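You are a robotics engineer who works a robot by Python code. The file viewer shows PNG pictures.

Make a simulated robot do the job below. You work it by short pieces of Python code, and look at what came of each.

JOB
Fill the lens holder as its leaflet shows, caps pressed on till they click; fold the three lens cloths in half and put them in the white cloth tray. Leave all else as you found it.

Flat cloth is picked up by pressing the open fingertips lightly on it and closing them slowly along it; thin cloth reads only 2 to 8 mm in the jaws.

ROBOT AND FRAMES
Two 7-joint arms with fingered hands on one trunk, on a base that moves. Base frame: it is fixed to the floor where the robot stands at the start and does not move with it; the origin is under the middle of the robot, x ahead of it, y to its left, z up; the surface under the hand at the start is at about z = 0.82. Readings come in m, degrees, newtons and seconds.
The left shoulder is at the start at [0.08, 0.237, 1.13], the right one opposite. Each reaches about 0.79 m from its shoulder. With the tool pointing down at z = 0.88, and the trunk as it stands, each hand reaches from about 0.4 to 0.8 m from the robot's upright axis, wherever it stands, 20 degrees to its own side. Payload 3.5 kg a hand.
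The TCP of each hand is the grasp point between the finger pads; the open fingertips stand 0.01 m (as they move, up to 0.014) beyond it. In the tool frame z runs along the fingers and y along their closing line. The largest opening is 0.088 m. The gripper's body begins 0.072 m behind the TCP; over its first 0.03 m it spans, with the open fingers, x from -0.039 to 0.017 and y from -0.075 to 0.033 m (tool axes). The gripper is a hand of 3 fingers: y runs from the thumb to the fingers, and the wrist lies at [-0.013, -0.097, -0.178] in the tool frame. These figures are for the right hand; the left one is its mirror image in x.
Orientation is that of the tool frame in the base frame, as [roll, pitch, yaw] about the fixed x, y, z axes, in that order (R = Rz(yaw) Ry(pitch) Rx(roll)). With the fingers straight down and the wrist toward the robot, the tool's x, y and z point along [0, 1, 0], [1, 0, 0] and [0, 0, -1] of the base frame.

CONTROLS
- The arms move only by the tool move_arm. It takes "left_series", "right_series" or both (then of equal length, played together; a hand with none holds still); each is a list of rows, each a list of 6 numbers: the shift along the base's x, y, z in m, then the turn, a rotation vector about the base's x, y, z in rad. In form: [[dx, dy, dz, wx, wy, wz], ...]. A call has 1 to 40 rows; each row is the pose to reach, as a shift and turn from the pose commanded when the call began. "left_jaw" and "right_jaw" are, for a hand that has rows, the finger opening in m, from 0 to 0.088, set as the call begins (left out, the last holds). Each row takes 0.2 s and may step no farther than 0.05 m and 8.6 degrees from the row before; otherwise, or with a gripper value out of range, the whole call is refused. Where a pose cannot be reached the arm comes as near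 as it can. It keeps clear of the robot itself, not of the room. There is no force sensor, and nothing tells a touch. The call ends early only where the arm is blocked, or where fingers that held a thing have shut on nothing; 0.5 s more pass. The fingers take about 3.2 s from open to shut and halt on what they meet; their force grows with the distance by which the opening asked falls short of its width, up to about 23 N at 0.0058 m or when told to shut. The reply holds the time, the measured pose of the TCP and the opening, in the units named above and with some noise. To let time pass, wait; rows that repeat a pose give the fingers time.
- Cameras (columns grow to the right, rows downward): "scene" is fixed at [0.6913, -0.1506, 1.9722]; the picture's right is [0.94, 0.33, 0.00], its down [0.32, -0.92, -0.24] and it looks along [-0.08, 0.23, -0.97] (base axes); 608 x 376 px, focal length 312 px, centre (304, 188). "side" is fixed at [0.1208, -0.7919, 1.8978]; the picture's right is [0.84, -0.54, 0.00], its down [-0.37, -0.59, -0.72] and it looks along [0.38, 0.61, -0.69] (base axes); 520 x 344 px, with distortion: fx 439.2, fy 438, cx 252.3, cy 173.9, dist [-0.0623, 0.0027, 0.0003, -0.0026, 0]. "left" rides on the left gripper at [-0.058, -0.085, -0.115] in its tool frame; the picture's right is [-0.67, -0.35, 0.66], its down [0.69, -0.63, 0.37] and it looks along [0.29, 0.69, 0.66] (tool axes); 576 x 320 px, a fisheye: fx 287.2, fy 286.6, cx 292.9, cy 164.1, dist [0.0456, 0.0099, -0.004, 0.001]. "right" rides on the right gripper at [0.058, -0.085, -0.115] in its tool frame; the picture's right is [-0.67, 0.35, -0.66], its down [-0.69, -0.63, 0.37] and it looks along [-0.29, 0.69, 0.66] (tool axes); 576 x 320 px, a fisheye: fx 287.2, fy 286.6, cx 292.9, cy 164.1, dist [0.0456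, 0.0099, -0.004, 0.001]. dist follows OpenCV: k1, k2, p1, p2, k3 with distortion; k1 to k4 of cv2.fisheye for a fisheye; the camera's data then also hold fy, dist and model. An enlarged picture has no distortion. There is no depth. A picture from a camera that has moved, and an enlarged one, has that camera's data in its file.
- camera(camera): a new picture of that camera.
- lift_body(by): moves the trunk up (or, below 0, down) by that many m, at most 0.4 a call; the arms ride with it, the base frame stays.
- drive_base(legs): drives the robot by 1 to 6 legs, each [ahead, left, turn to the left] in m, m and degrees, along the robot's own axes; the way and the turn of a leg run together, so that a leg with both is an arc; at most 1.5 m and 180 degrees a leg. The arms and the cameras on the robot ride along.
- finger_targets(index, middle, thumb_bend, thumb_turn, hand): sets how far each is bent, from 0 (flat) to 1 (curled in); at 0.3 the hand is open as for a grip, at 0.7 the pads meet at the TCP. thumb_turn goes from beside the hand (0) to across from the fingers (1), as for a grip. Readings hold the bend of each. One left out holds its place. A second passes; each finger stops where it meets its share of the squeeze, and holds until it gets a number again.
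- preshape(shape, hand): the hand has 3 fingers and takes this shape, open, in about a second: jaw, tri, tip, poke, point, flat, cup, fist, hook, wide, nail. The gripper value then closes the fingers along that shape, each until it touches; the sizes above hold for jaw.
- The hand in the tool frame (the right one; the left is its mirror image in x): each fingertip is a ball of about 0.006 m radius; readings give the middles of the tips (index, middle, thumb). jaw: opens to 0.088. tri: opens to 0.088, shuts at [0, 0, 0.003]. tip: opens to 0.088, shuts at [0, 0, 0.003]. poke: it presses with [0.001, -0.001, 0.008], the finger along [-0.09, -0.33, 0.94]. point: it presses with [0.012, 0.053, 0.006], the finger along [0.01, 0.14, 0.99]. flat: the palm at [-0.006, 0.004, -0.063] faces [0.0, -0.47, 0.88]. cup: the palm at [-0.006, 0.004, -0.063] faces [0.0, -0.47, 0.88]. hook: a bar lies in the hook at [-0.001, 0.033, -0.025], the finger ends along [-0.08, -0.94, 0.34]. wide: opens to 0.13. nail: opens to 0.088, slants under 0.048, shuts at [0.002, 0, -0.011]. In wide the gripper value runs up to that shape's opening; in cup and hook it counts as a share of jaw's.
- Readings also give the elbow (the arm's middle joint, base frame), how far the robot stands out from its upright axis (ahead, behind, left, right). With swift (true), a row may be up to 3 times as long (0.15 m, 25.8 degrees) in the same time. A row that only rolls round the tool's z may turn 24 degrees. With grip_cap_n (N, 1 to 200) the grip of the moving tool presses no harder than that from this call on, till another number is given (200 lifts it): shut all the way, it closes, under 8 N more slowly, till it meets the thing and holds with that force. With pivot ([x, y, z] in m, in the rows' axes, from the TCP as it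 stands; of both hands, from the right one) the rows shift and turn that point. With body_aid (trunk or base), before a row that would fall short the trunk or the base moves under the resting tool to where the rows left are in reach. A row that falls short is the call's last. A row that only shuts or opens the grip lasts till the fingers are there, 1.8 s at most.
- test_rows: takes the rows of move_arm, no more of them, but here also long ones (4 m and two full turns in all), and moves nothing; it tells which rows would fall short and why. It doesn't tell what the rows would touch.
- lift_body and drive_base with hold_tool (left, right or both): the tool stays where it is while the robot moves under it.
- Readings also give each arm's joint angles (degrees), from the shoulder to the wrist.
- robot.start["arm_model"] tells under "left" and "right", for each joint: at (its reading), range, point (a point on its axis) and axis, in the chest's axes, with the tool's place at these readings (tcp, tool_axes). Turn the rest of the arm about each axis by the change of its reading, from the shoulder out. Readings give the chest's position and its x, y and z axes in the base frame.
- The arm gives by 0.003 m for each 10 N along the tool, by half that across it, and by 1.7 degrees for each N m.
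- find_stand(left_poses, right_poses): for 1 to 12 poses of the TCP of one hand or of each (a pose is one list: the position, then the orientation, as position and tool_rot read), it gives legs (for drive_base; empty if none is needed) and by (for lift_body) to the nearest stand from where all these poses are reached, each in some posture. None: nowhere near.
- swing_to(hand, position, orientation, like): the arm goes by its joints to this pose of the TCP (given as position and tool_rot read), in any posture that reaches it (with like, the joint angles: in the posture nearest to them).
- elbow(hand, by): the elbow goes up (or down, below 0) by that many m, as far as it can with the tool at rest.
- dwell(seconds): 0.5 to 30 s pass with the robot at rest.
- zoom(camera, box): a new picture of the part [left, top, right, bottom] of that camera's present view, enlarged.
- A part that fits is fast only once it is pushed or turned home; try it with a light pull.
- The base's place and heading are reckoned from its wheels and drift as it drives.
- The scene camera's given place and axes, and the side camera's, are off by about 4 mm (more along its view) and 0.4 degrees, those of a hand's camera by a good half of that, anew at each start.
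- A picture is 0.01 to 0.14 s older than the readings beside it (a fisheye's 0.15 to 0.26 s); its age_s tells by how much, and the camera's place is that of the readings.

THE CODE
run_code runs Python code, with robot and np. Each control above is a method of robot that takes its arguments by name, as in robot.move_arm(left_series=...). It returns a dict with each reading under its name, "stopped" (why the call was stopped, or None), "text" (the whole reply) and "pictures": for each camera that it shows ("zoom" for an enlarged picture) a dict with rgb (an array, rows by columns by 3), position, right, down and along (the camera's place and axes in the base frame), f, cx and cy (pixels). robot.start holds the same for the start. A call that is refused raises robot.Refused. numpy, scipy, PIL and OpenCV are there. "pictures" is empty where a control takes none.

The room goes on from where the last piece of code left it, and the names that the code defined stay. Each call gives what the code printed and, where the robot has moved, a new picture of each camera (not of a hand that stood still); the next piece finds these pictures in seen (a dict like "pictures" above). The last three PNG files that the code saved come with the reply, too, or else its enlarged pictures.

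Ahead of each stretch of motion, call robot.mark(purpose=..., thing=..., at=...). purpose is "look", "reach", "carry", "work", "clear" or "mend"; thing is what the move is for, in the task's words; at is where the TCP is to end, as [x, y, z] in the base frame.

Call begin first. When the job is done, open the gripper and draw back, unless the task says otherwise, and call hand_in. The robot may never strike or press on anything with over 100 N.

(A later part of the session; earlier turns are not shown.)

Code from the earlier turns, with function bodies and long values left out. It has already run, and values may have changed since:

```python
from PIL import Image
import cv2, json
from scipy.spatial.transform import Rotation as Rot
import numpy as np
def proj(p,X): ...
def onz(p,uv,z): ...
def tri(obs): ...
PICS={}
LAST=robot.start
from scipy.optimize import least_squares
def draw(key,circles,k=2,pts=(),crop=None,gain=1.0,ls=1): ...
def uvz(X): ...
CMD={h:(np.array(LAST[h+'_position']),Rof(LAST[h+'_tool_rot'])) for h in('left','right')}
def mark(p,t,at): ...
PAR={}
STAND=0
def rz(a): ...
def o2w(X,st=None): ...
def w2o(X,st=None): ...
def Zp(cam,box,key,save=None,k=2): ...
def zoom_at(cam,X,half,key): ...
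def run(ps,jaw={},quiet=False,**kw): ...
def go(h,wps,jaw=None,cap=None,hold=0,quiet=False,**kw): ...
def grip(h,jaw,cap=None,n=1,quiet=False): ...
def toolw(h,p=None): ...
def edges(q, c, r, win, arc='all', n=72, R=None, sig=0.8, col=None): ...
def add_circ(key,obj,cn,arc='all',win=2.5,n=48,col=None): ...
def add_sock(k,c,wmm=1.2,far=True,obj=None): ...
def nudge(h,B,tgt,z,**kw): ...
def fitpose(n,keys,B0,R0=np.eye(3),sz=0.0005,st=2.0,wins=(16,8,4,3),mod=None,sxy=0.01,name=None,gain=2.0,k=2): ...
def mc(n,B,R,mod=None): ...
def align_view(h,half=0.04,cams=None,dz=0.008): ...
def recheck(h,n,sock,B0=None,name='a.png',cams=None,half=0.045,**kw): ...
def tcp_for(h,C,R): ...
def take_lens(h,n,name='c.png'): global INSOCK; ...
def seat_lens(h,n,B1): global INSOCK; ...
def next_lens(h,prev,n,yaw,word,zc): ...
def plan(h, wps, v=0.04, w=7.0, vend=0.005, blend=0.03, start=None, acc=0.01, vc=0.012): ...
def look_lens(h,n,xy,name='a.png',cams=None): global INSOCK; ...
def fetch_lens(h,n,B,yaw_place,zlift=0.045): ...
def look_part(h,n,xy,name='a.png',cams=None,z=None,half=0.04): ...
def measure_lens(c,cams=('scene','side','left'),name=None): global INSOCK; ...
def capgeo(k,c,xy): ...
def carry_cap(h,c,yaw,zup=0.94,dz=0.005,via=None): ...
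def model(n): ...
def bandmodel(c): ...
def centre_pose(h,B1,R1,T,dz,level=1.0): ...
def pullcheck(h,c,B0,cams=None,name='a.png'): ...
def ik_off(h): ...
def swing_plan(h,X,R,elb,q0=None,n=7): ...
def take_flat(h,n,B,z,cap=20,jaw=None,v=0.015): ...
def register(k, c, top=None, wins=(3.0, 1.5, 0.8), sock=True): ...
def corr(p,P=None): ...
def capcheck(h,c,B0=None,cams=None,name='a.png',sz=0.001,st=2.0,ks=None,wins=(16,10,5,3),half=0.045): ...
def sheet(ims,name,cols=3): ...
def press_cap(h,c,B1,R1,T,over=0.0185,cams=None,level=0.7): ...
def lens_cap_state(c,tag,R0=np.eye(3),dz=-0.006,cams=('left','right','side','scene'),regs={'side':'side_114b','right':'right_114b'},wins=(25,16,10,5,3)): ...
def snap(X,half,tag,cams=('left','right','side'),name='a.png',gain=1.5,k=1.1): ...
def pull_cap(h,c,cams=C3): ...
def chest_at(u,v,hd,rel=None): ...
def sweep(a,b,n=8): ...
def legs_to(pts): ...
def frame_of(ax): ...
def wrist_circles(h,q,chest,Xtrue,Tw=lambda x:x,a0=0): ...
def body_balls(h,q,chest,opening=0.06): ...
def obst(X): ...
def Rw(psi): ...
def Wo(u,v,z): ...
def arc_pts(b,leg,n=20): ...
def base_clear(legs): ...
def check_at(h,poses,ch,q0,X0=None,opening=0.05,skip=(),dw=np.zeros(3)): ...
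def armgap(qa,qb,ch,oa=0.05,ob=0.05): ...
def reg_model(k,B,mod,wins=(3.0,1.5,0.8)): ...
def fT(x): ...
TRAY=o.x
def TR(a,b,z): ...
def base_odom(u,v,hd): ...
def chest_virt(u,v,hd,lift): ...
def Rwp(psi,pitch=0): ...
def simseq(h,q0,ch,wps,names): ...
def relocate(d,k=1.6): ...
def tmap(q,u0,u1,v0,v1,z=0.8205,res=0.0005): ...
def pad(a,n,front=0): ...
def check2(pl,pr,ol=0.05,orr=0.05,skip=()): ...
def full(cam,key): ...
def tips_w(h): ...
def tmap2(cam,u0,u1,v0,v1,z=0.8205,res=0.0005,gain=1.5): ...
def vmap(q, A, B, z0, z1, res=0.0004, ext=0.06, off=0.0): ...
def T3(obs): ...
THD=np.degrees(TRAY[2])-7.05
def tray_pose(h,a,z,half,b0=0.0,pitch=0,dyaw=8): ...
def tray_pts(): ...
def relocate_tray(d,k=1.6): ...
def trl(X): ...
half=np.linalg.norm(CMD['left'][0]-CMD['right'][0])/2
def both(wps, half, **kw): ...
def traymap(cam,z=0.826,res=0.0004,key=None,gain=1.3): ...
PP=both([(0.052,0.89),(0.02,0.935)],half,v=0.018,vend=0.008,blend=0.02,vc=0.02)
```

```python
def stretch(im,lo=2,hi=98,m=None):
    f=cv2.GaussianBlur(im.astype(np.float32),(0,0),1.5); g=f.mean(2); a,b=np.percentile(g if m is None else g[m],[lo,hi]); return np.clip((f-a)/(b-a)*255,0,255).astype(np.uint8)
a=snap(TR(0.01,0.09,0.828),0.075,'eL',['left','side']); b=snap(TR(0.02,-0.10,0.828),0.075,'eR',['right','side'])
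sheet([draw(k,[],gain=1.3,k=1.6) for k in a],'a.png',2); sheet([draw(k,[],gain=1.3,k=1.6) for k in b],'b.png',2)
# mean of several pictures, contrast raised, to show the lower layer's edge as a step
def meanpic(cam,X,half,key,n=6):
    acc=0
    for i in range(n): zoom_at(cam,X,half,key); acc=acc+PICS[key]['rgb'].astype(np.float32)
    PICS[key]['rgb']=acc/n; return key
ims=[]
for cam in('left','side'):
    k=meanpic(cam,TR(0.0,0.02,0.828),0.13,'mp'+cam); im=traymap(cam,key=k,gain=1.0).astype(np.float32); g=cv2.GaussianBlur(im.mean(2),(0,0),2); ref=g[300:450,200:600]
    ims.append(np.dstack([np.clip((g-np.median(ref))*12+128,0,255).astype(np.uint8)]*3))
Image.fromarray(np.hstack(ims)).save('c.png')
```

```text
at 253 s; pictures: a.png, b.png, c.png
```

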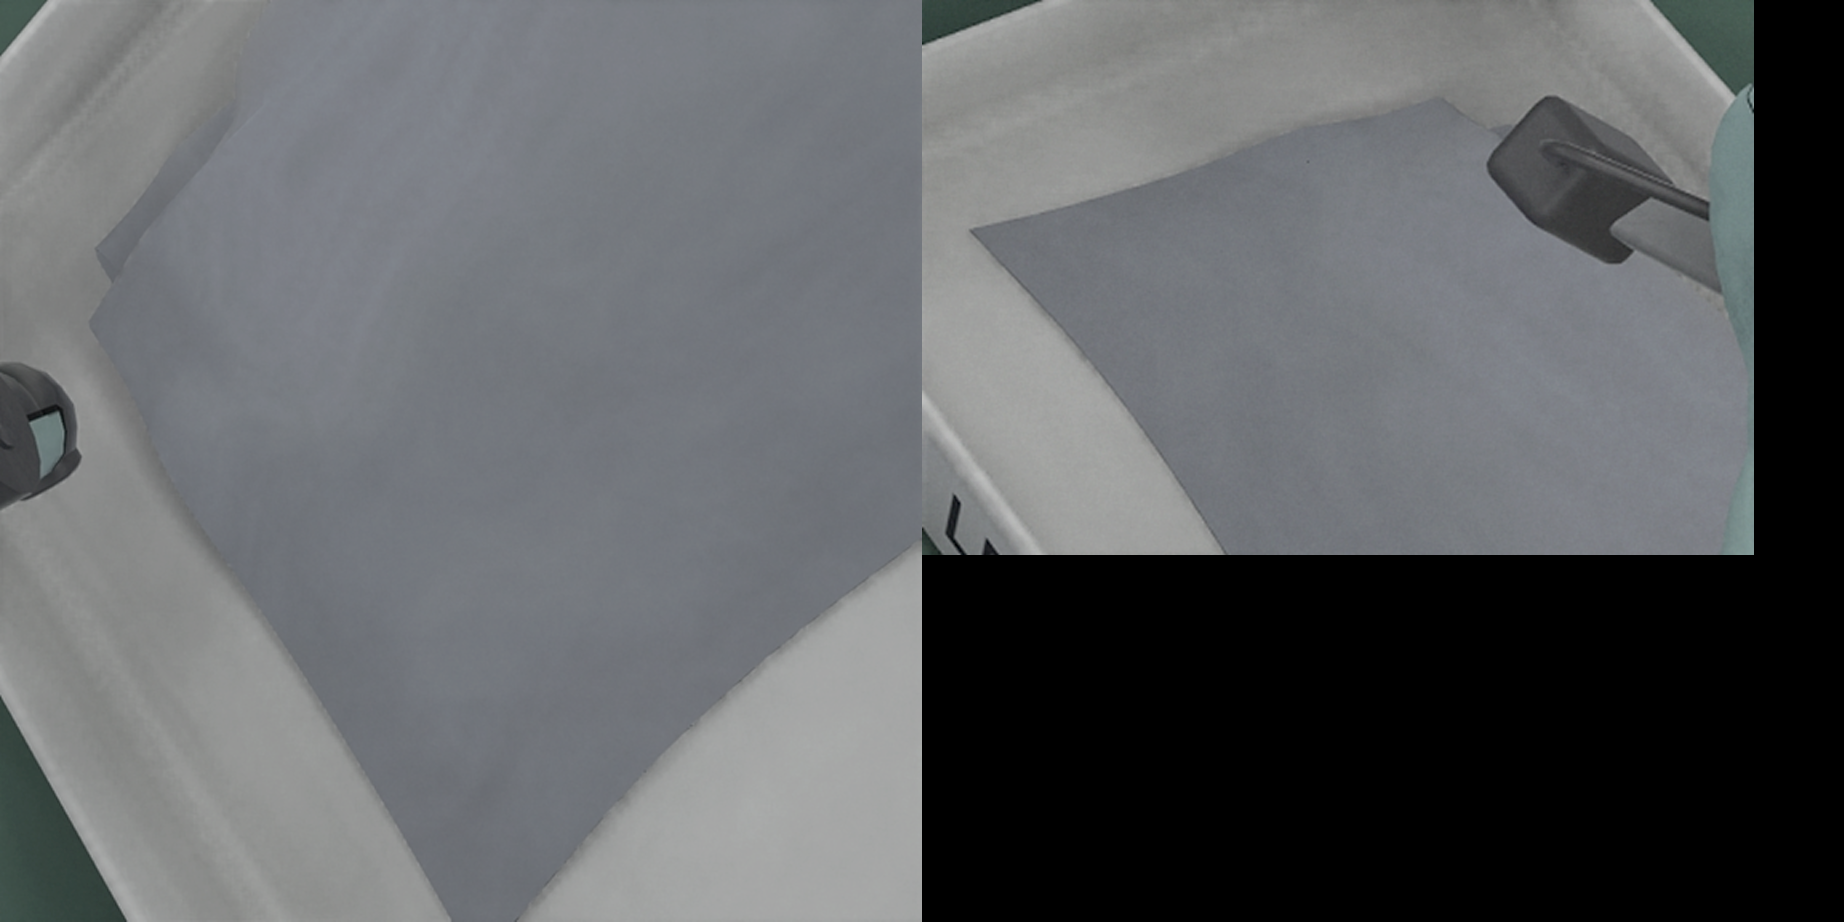

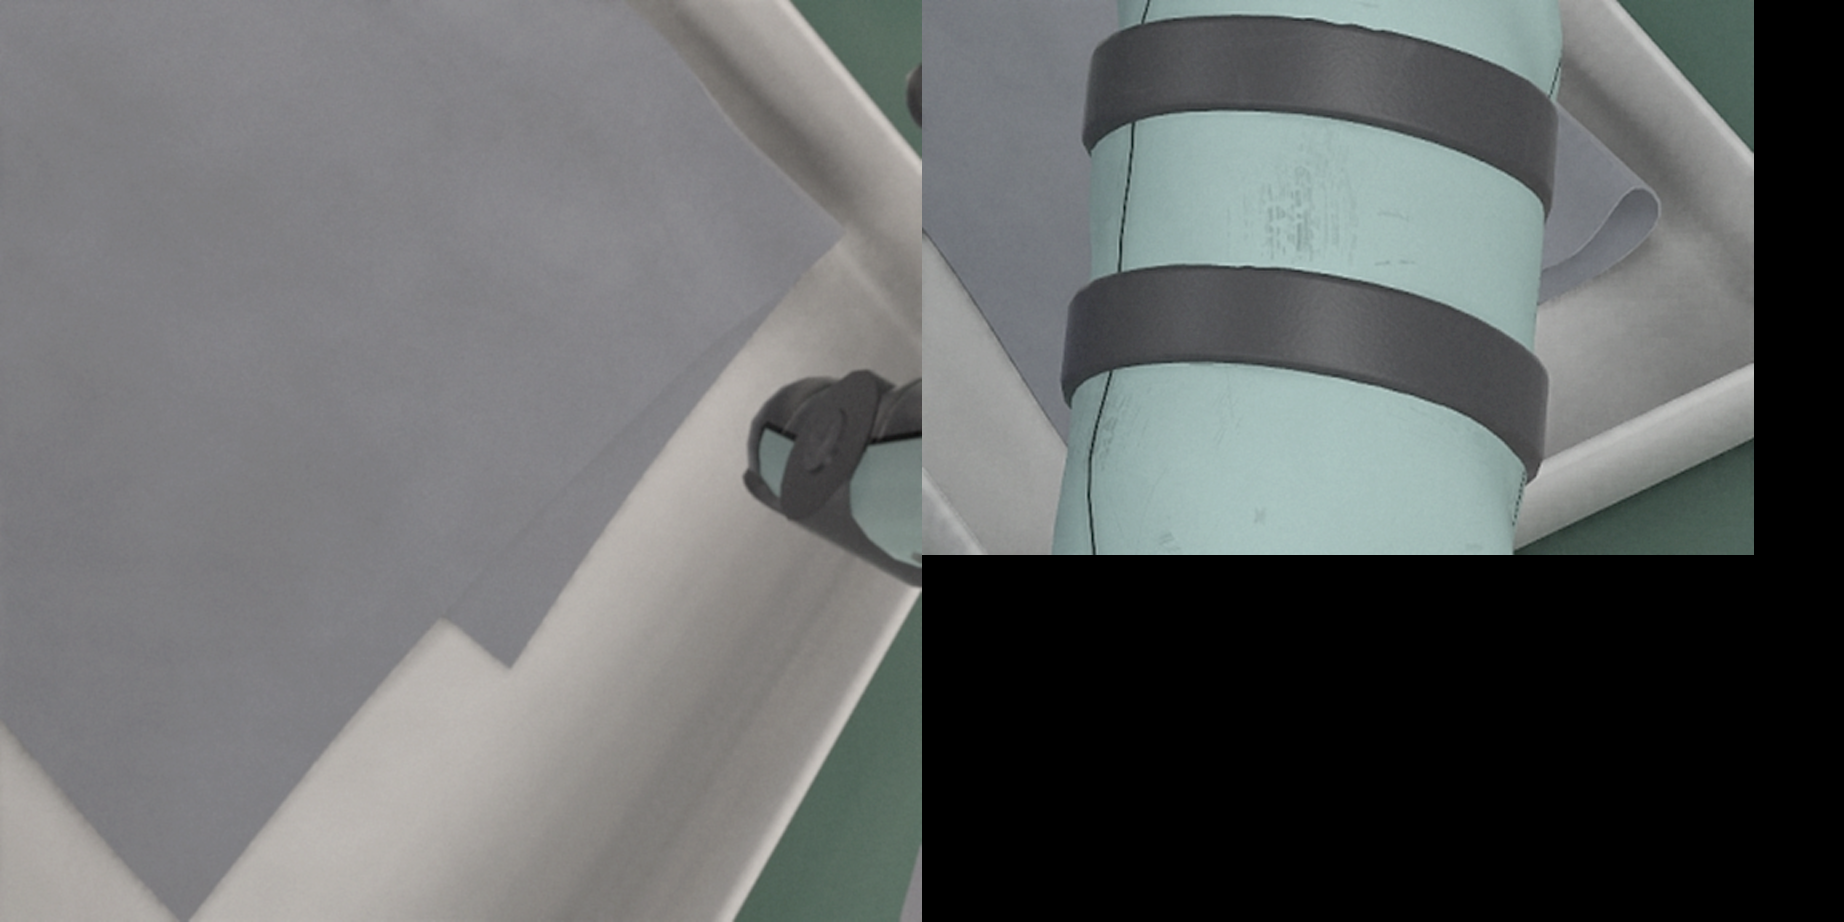

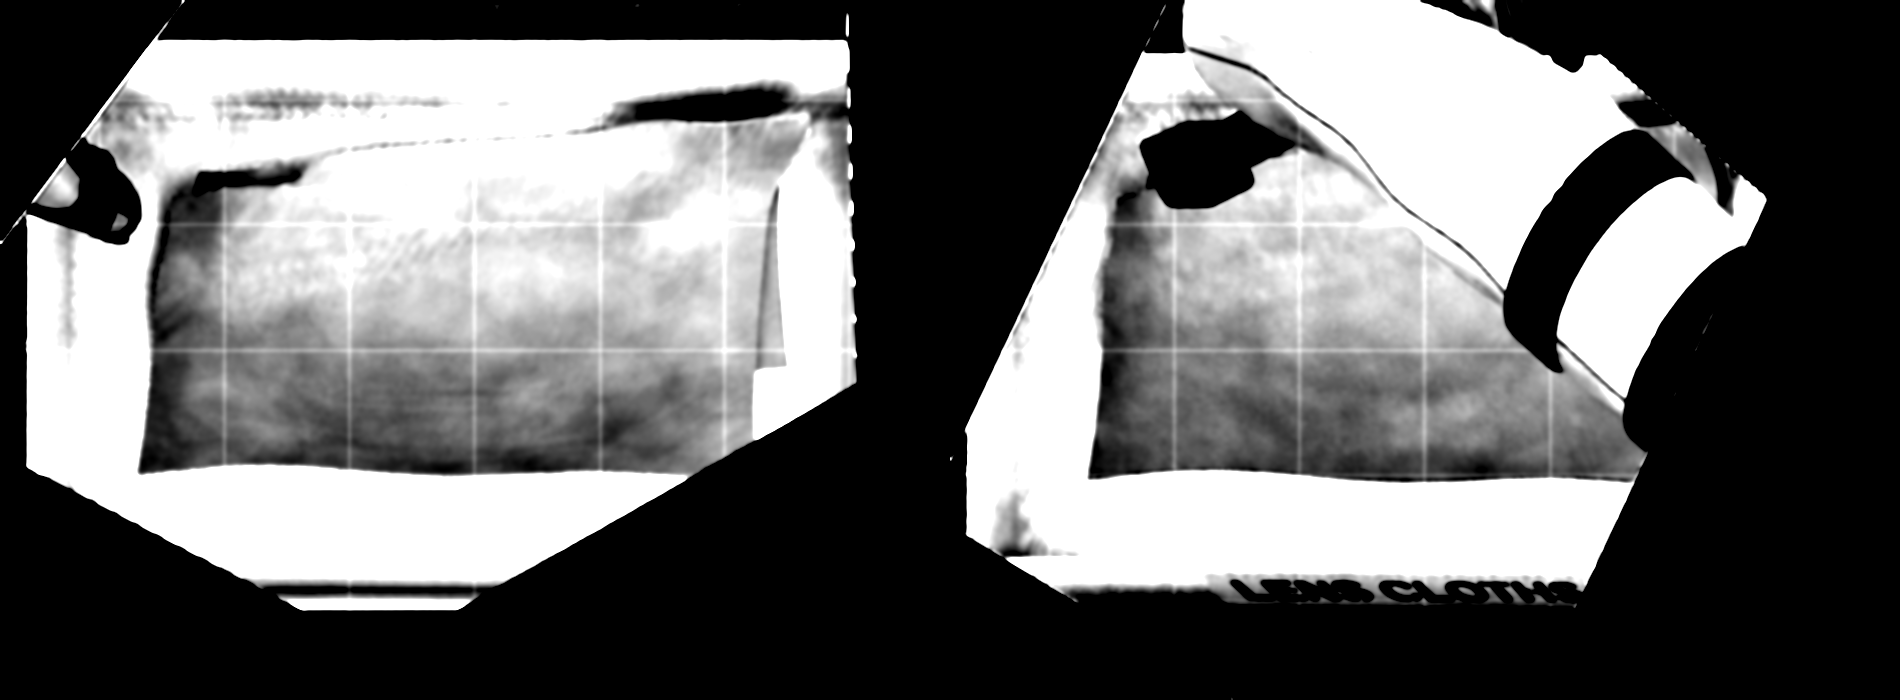

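```python
def T3t(obs):
    X,e=tri([(corr(PICS[k]),np.array(uv)) for k,uv in obs]); return np.round(trl(X),4),e
def pix(key,a,b,z=0.826): return proj(corr(PICS[key]),TR(a,b,z))[0]
mp=lambda c,r:(0.14-r*0.0004,0.19-c*0.0004)
print('top near-left',T3t([('mpleft',pix('mpleft',*mp(139,472))),('mpside',pix('mpside',*mp(1088-950,478)))]))
print('bottom right',T3t([('right_eR',(511/1.6,668/1.6)),('tray_left',pix('tray_left',*mp(788,368))),('tray_scene',pix('tray_scene',*mp(790,367)))]))
q=corr(PICS['right_eR'])
for z in(0.823,0.825):
    print(z,[np.round(trl(np.ravel(onz(q,np.array(uv)/1.6,z)))[:2],4).tolist() for uv in[(511,668),(443,618),(187,920),(640,490),(580,470)]])
Zp('right',[100,220,260,320],'eR2'); Image.fromarray(draw('eR2',[],gain=1.3,k=2)).save('a.png')
```

```text
top near-left (array([-0.0487,  0.1365,  0.8221]), [0.0008, 0.0008])
bottom right (array([-0.007 , -0.1266,  0.8239]), [0.001, 0.0005, 0.0005])
0.823 [[-0.0078, -0.1267], [-0.0094, -0.113], [-0.0542, -0.1135], [0.0259, -0.1249], [0.0209, -0.1142]]
0.825 [[-0.0084, -0.1261], [-0.01, -0.1125], [-0.0543, -0.113], [0.0251, -0.1243], [0.0201, -0.1137]]
at 253 s; pictures: a.png
```

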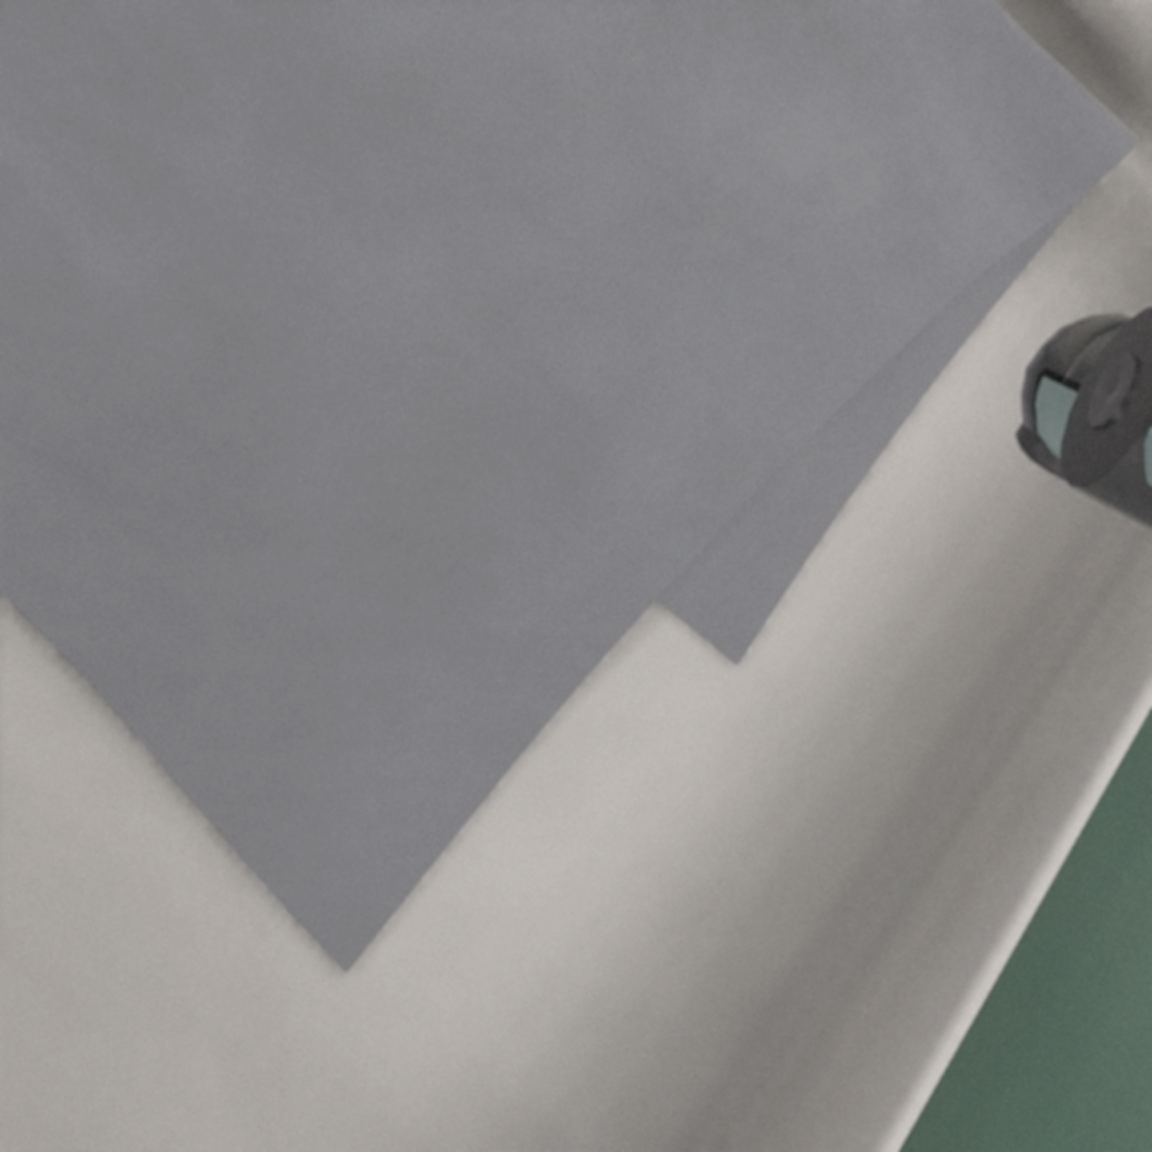

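```python
def place_tips(h,thumb,index,z,sep_y):
    # tool pose (fingers down) with the thumb and the index ball over these tray points
    m=1 if h=='right' else -1; t=np.array([0,-sep_y/2]); i=np.array([0.005*m,sep_y/2])
    d=np.array(index)-thumb; yaw=np.degrees(np.arctan2(d[1],d[0])-np.arctan2(i[0]-t[0],i[1]-t[1]))
    R=Rwp(THD+yaw); X=w2o(TR(*thumb,z))-R@np.array([0,-sep_y/2,0]); return X,R,yaw
Xe,Re,yw=place_tips('right',(-0.044,-0.104),(0.006,-0.1225),0.846,0.053); print(yw)
pr=plan('right',[(Xe+[0,0,0.025],Re),(Xe,Re)],v=0.025,blend=0.02)
check2([CMD['left']],pr,0.035,0.042)
mark('mend','grey lens cloth',Xe-[0,0,0.014])
run({'right':pr+[pr[-1]]*2},{'right':0.041})
def tipmap(cam,h,z=0.8235):
    im=traymap(cam,z=z)
    for t in tips_w(h):
        p=trl(t); cv2.circle(im,(int((0.19-p[1])/0.0004),int((0.14-p[0])/0.0004)),15,(255,0,255),1)
    return im
print([np.round(trl(t),4) for t in tips_w('right')])
Image.fromarray(np.hstack([tipmap(c,'right') for c in('right','left')])).save('a.png')
```

```text
-25.69378546993385
left end [ 105.   46.  -46.   70.   92. -103.   66.] {}
right end [ 112.   42.  -73.   80.   94. -111.  123.] {}
max j4 70.0 80.0 max j7 66.0 123.0 gap (0.046, 'cam', 'cam', 3)
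every row is in reach
right t 255.1 pos [ 0.7736 -0.4562  0.8465] off mm [0.1 0.2 0.5] deg [-0.1 -0.3  0.3] open 0.0395 elbow [0.489, -0.626, 1.009] q [ 111.   42.  -72.   81.   94. -112.  123.]
chest [0.187, -0.2791, 0.9763] [0.1019, -0.2646, -9.1]
[array([ 0.0048, -0.1224,  0.8438]), array([-0.0003, -0.1352,  0.8433]), array([-0.0446, -0.1042,  0.8443])]
at 255 s; pictures: scene, right, side, a.png
```

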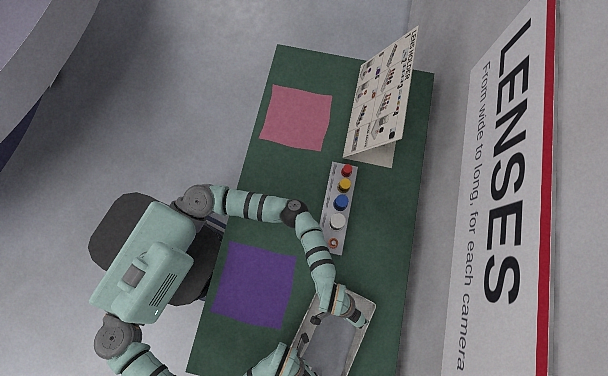

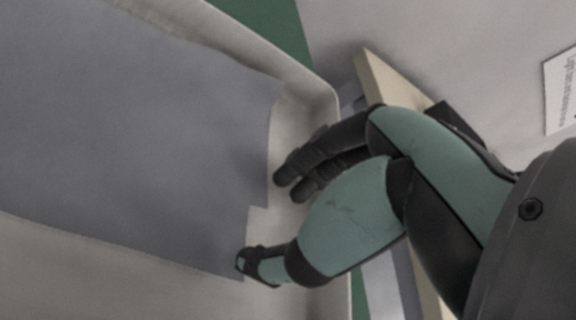

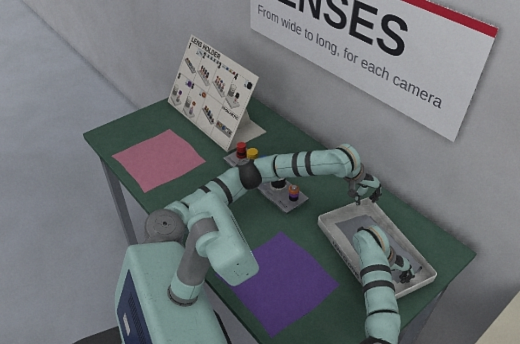

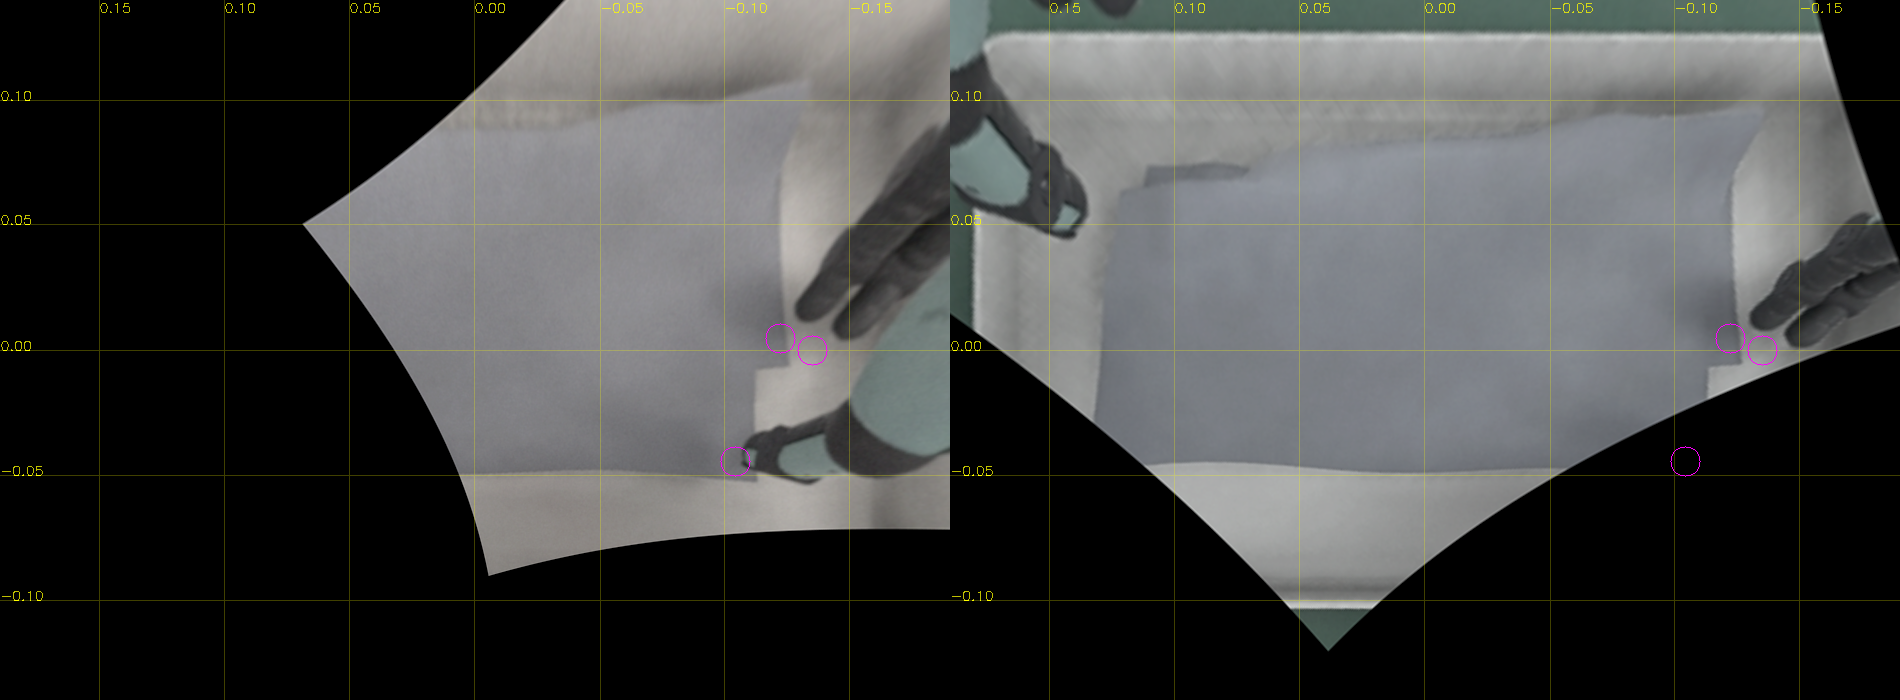

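```python
d=w2o(TR(0.002,0.0015,0))-w2o(TR(0,0,0))
go('right',[(np.array([*(Xe+d)[:2],0.8318]),None)],v=0.006,vend=0.003); print(LAST['right_fingertips'])
try: grip('right',0.014,cap=8,n=1)
except RuntimeError: pass
print(LAST['right_fingertips'],[np.round(trl(t),4) for t in tips_w('right')])
Image.fromarray(np.hstack([tipmap(c,'right') for c in('right','left')])).save('a.png')
b=snap(TR(0.0,-0.11,0.828),0.075,'eR',['right','side']); sheet([draw(k,[],gain=1.3,k=1.6) for k in b],'b.png',2)
```

```text
right t 256.1 pos [ 0.7754 -0.4556  0.8339] off mm [-0.3 -0.3  2.1] deg [-0.  -0.4  0.3] open 0.0399 elbow [0.49, -0.625, 1.001] q [ 110.   41.  -72.   80.   92. -110.  123.]
chest [0.1862, -0.279, 0.9765] [0.1019, -0.2646, -9.1]
[[0.0042, 0.0255, 0.0028], [-0.0095, 0.0264, 0.0033], [-0.0005, -0.0269, 0.0021]]
right t 257.2 pos [ 0.776  -0.4559  0.8322] off mm [ 0.3 -0.6  0.4] deg [-0.  -0.4  0.3] open 0.0189 elbow [0.49, -0.625, 1.001] q [ 110.   41.  -72.   80.   92. -110.  123.]
chest [0.187, -0.2792, 0.9762] [0.1019, -0.2646, -9.1]
[[0.0053, 0.0094, 0.0008], [-0.0095, 0.0122, 0.0017], [0.0002, -0.0078, -0.0009]] [array([-0.007 , -0.1138,  0.8315]), array([-0.0108, -0.1284,  0.8305]), array([-0.0247, -0.1111,  0.8331])]
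at 258 s; pictures: scene, right, side, a.png, b.png
```

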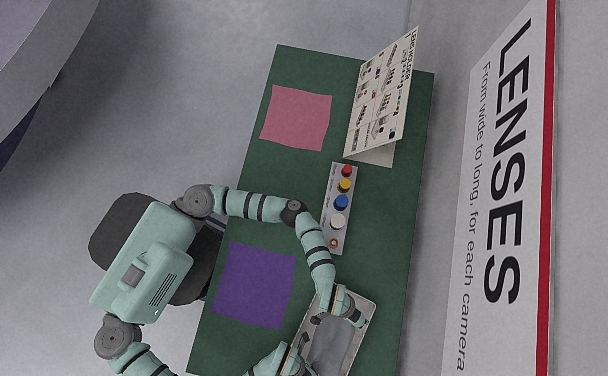

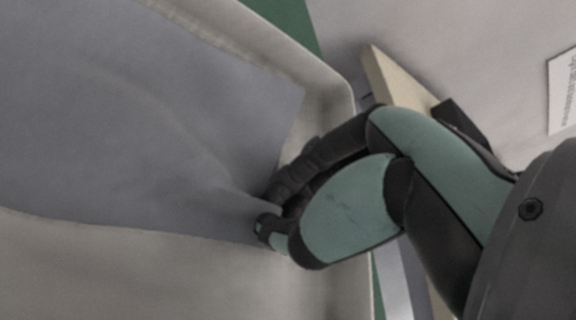

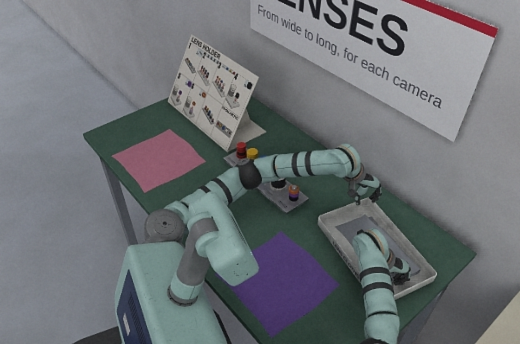

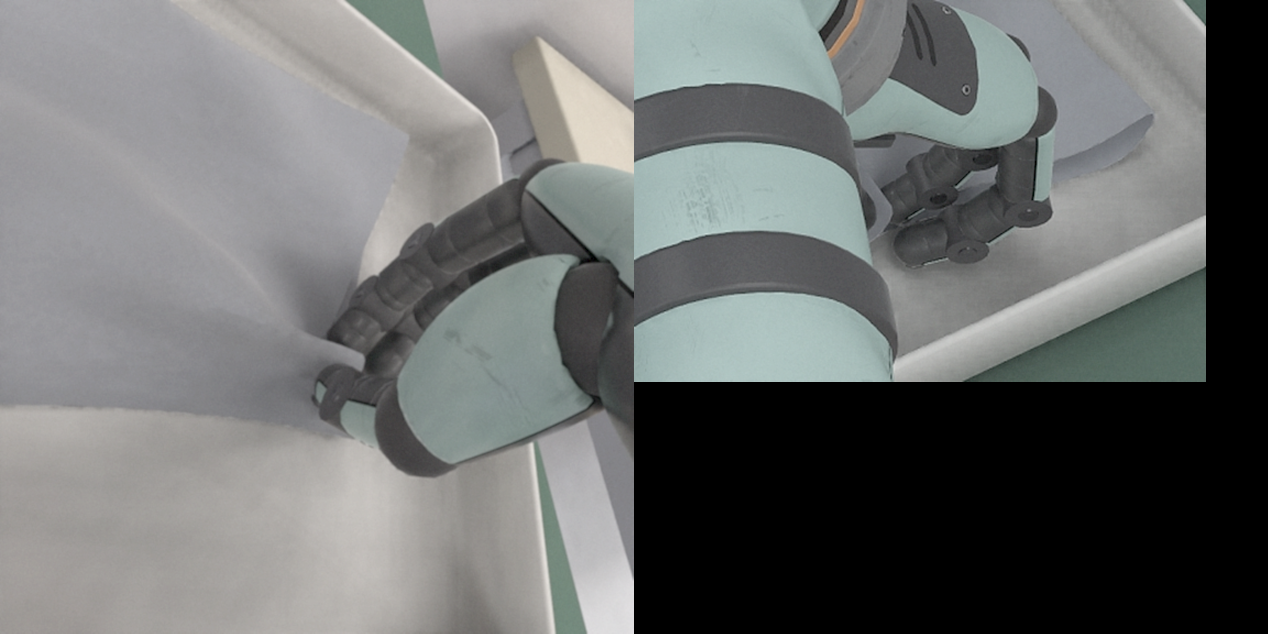

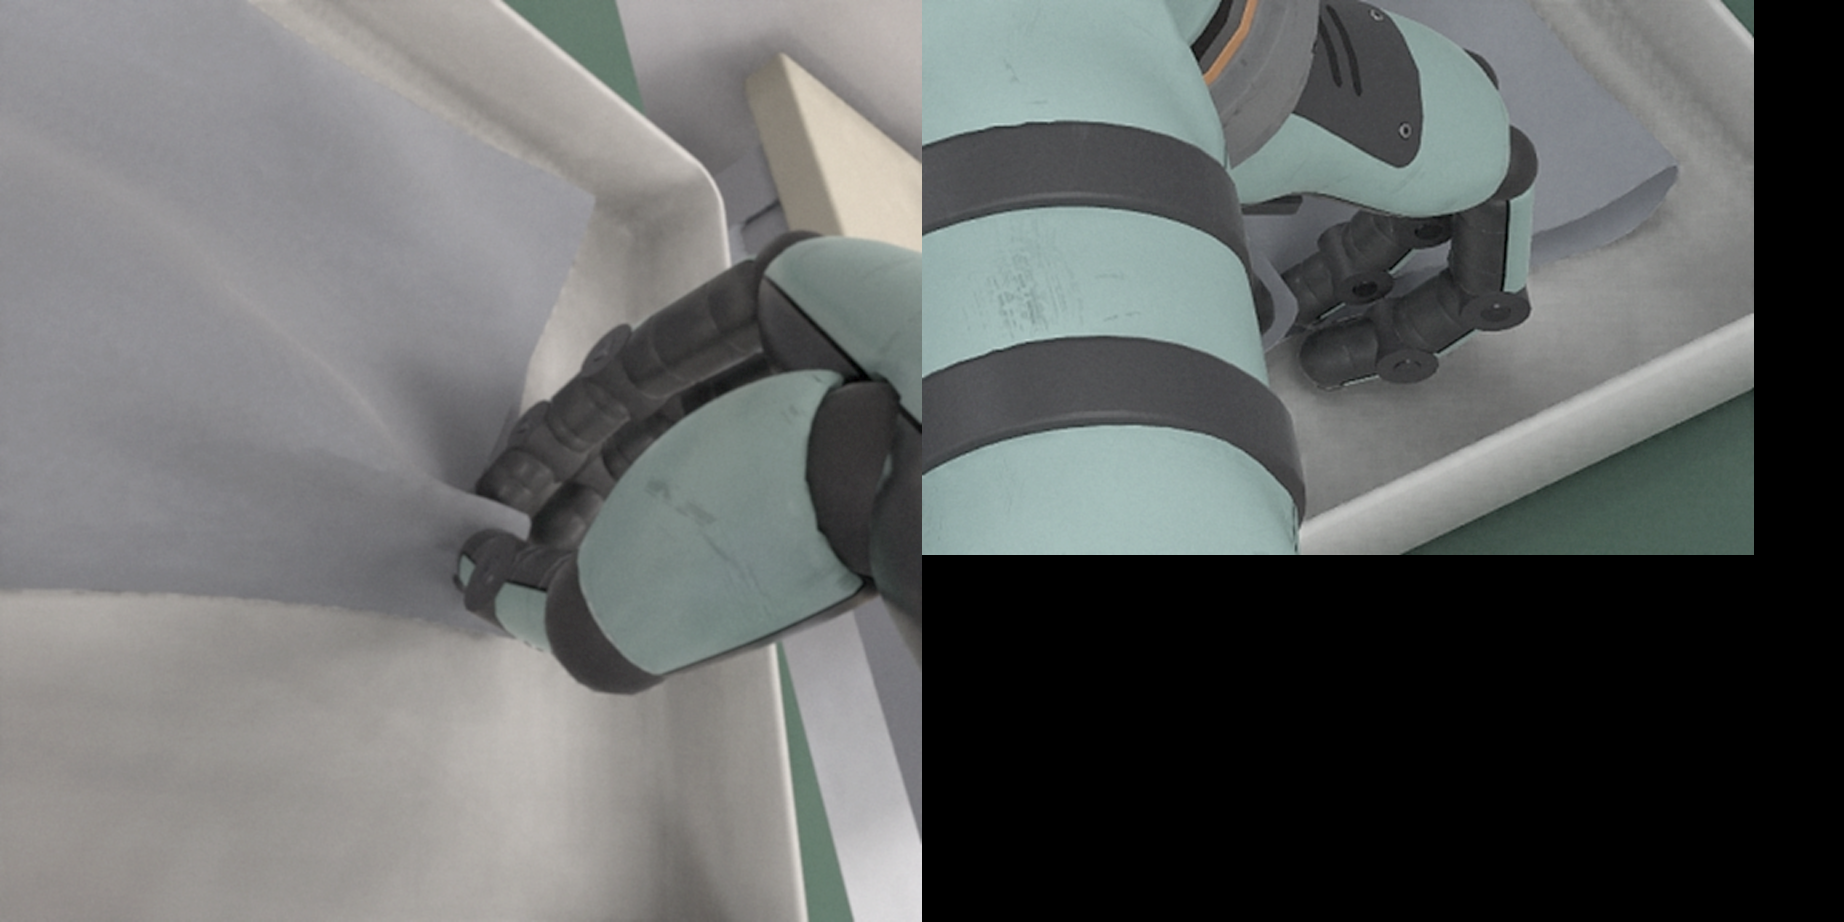

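```python
Xe2,Re2,yw=place_tips('left',(-0.043,0.128),(0.009,0.121),0.846,0.053); print(yw)
pl=plan('left',[(Xe2+[0,0,0.025],Re2),(Xe2,Re2)],v=0.025,blend=0.02)
check2(pl,[CMD['right']],0.042,0.02)
try: run({'left':pl+[pl[-1]]*2,'right':[CMD['right']]},{'left':0.041,'right':0.0},grip_cap_n=10)
except RuntimeError: pass
print(LAST['right_fingertips'],[np.round(trl(t),4) for t in tips_w('left')])
Image.fromarray(np.hstack([tipmap(c,'left') for c in('left','side')])).save('a.png')
b=snap(TR(-0.01,-0.11,0.828),0.05,'eR',['right','side']); sheet([draw(k,[],gain=1.3,k=1.6) for k in b],'b.png',2)
```

```text
-2.2774925018407757
left end [ 92.  54. -48.  90.  85. -99.  80.] {}
right end [ 110.   41.  -73.   79.   92. -111.  123.] {'table': (0.056, 'palm', 0)}
max j4 90.0 79.0 max j7 80.0 123.0 gap (0.051, 'cam', 'cam', 6)
every row is in reach
left t 259.9 pos [ 0.8143 -0.2176  0.8457] off mm [ 0.5 -0.3 -0.3] deg [-0.3  0.2 -0.1] open 0.0388 elbow [0.564, 0.045, 0.949] q [ 92.  53. -48.  89.  85. -99.  79.]
right t 259.9 pos [ 0.776  -0.4551  0.8331] off mm [0.3 0.2 1.3] deg [-0.1 -0.4  0.3] open 0.0046 elbow [0.49, -0.625, 1.001] q [ 110.   41.  -72.   80.   92. -110.  123.]
chest [0.1865, -0.2789, 0.9764] [0.1019, -0.2646, -9.1]
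[[0.0051, 0.0059, 0.0018], [-0.0097, 0.0044, 0.0021], [-0.0012, -0.0042, 0.0014]] [array([0.01  , 0.1212, 0.8412]), array([0.0101, 0.1351, 0.8415]), array([-0.0426,  0.1281,  0.8432])]
at 263 s; pictures: scene, right, left, side, a.png, b.png
```

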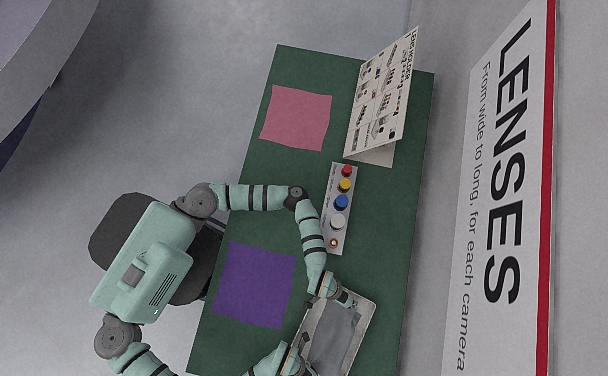

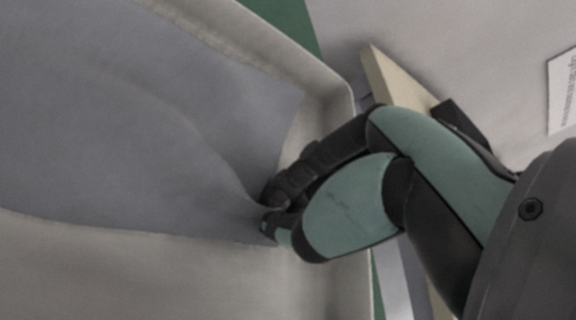

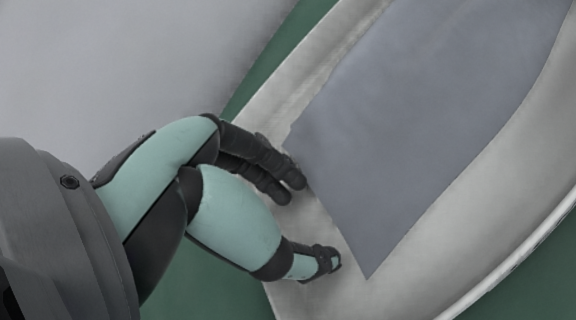

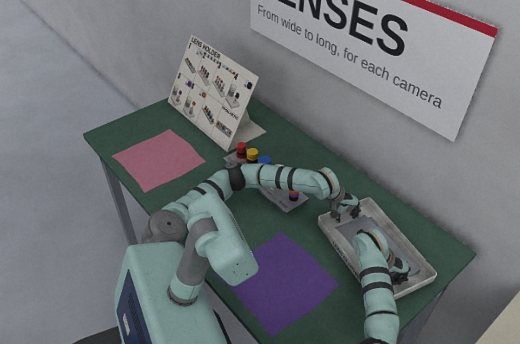

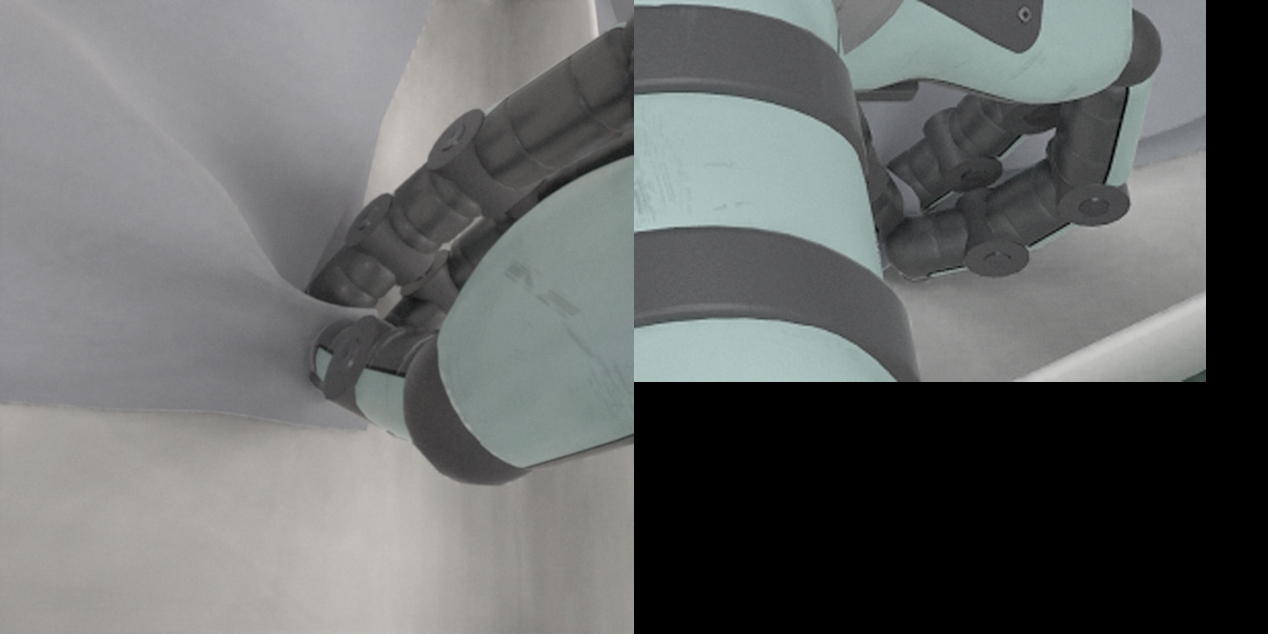

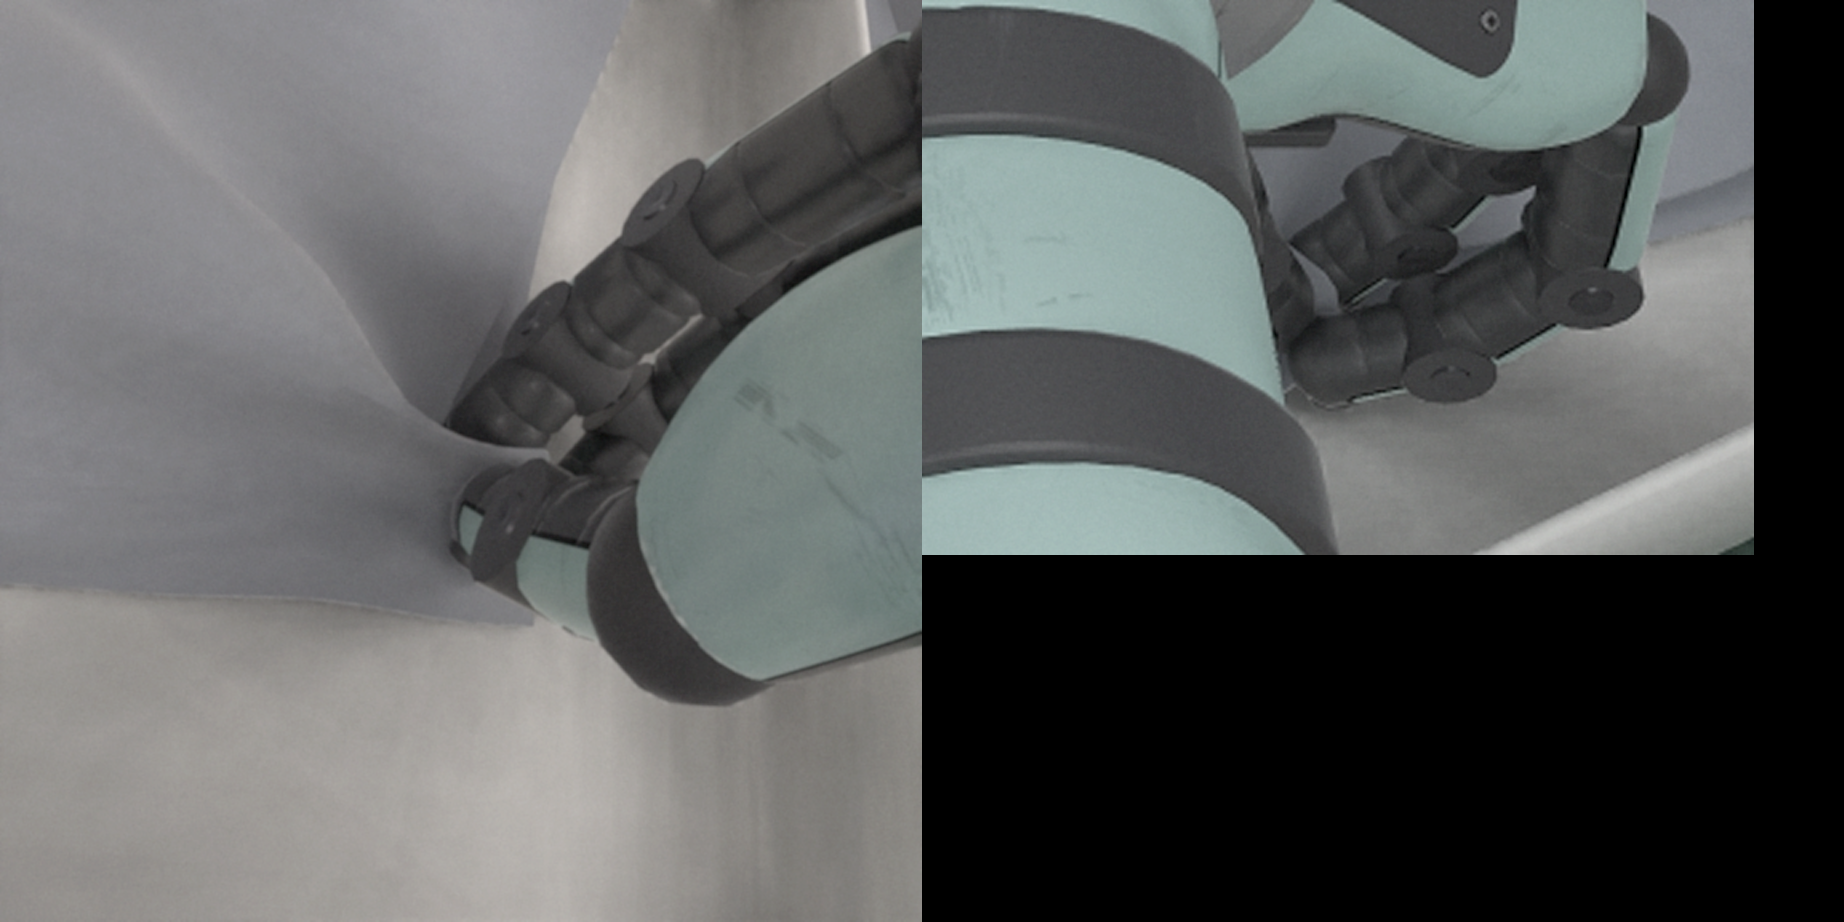

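```python
Image.fromarray(np.hstack([tipmap(c,'left') for c in('left','side')])).save('c.png')
```

```text
at 263 s; pictures: c.png
```

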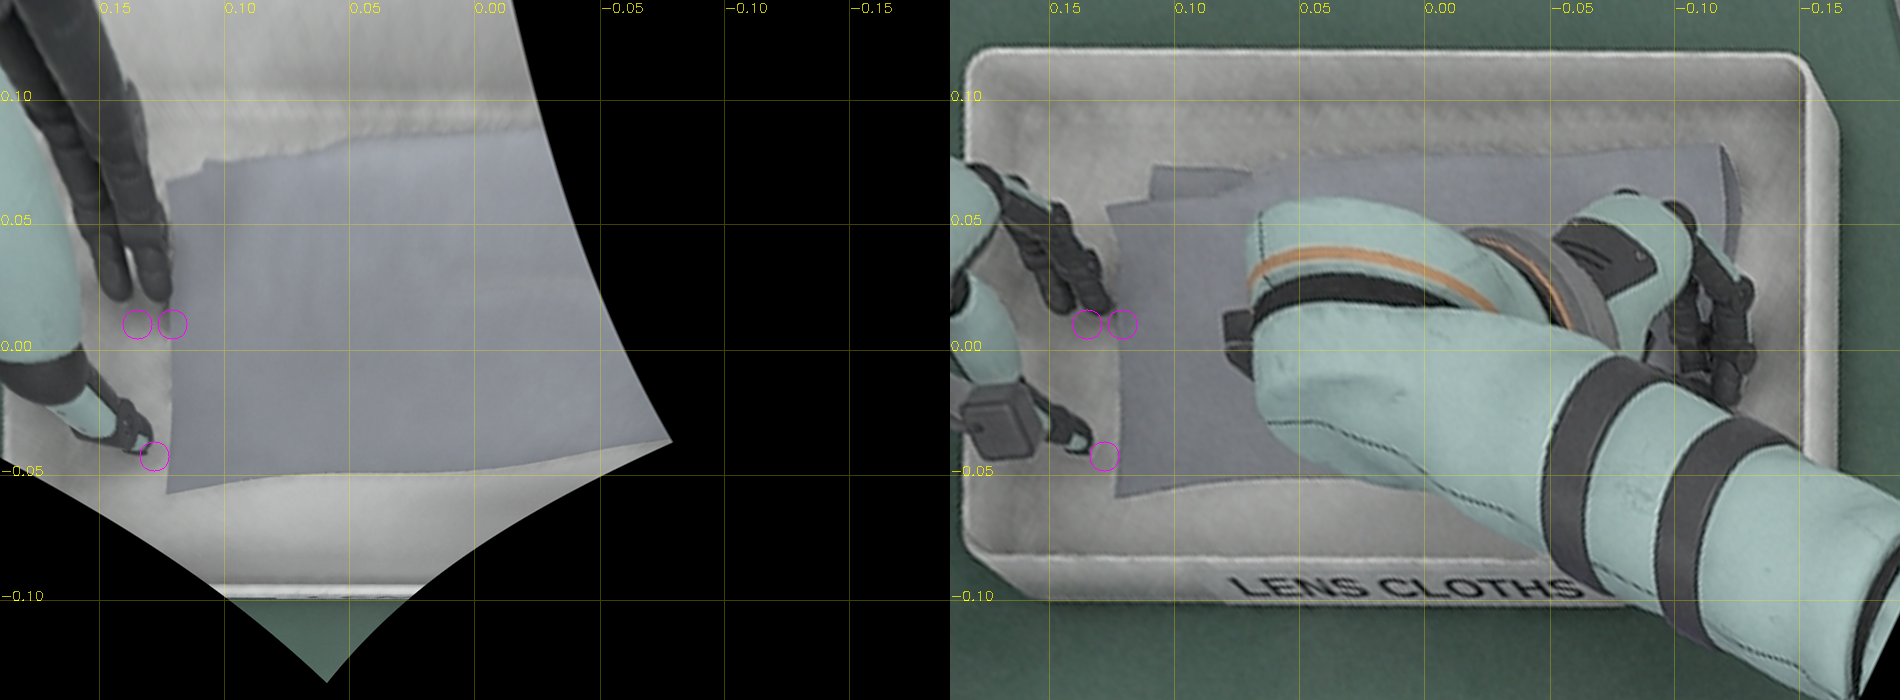

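```python
Xe2,Re2,yw=place_tips('left',(-0.049,0.1155),(0.003,0.1105),0.8318,0.053); print(yw)
go('left',[(Xe2+[0,0,0.008],Re2),(Xe2,Re2)],v=0.008,vend=0.003,blend=0.003,vc=0.005); print([np.round(trl(t),4) for t in tips_w('left')])
try: grip('left',0.014,cap=8,n=1)
except RuntimeError: pass
print(LAST['left_fingertips'])
b=snap(TR(-0.02,0.11,0.828),0.05,'eL',['left','side']); sheet([draw(k,[],gain=1.3,k=1.6) for k in b],'a.png',2)
```

```text
-0.10301279715403362
left t 264.0 pos [ 0.8059 -0.2277  0.835 ] off mm [-0.2  0.1  3.2] deg [ 0.1 -0.4  0. ] open 0.0392 elbow [0.565, 0.039, 0.945] q [  92.   52.  -50.   91.   83. -100.   85.]
chest [0.1854, -0.2789, 0.9767] [0.1019, -0.2646, -9.1]
[array([0.0043, 0.1103, 0.832 ]), array([0.003 , 0.1249, 0.8311]), array([-0.0494,  0.1158,  0.8323])]
left t 265.3 pos [ 0.8063 -0.2284  0.8337] off mm [ 0.2 -0.6  1.9] deg [ 0.2 -0.2  0. ] open 0.0126 elbow [0.565, 0.039, 0.944] q [  92.   52.  -50.   91.   83. -100.   85.]
chest [0.1857, -0.279, 0.9764] [0.1019, -0.2646, -9.1]
[[-0.0045, 0.0088, 0.0021], [0.0096, 0.0071, 0.0014], [-0.0004, -0.0059, 0.0004]]
at 266 s; pictures: scene, left, side, a.png
```

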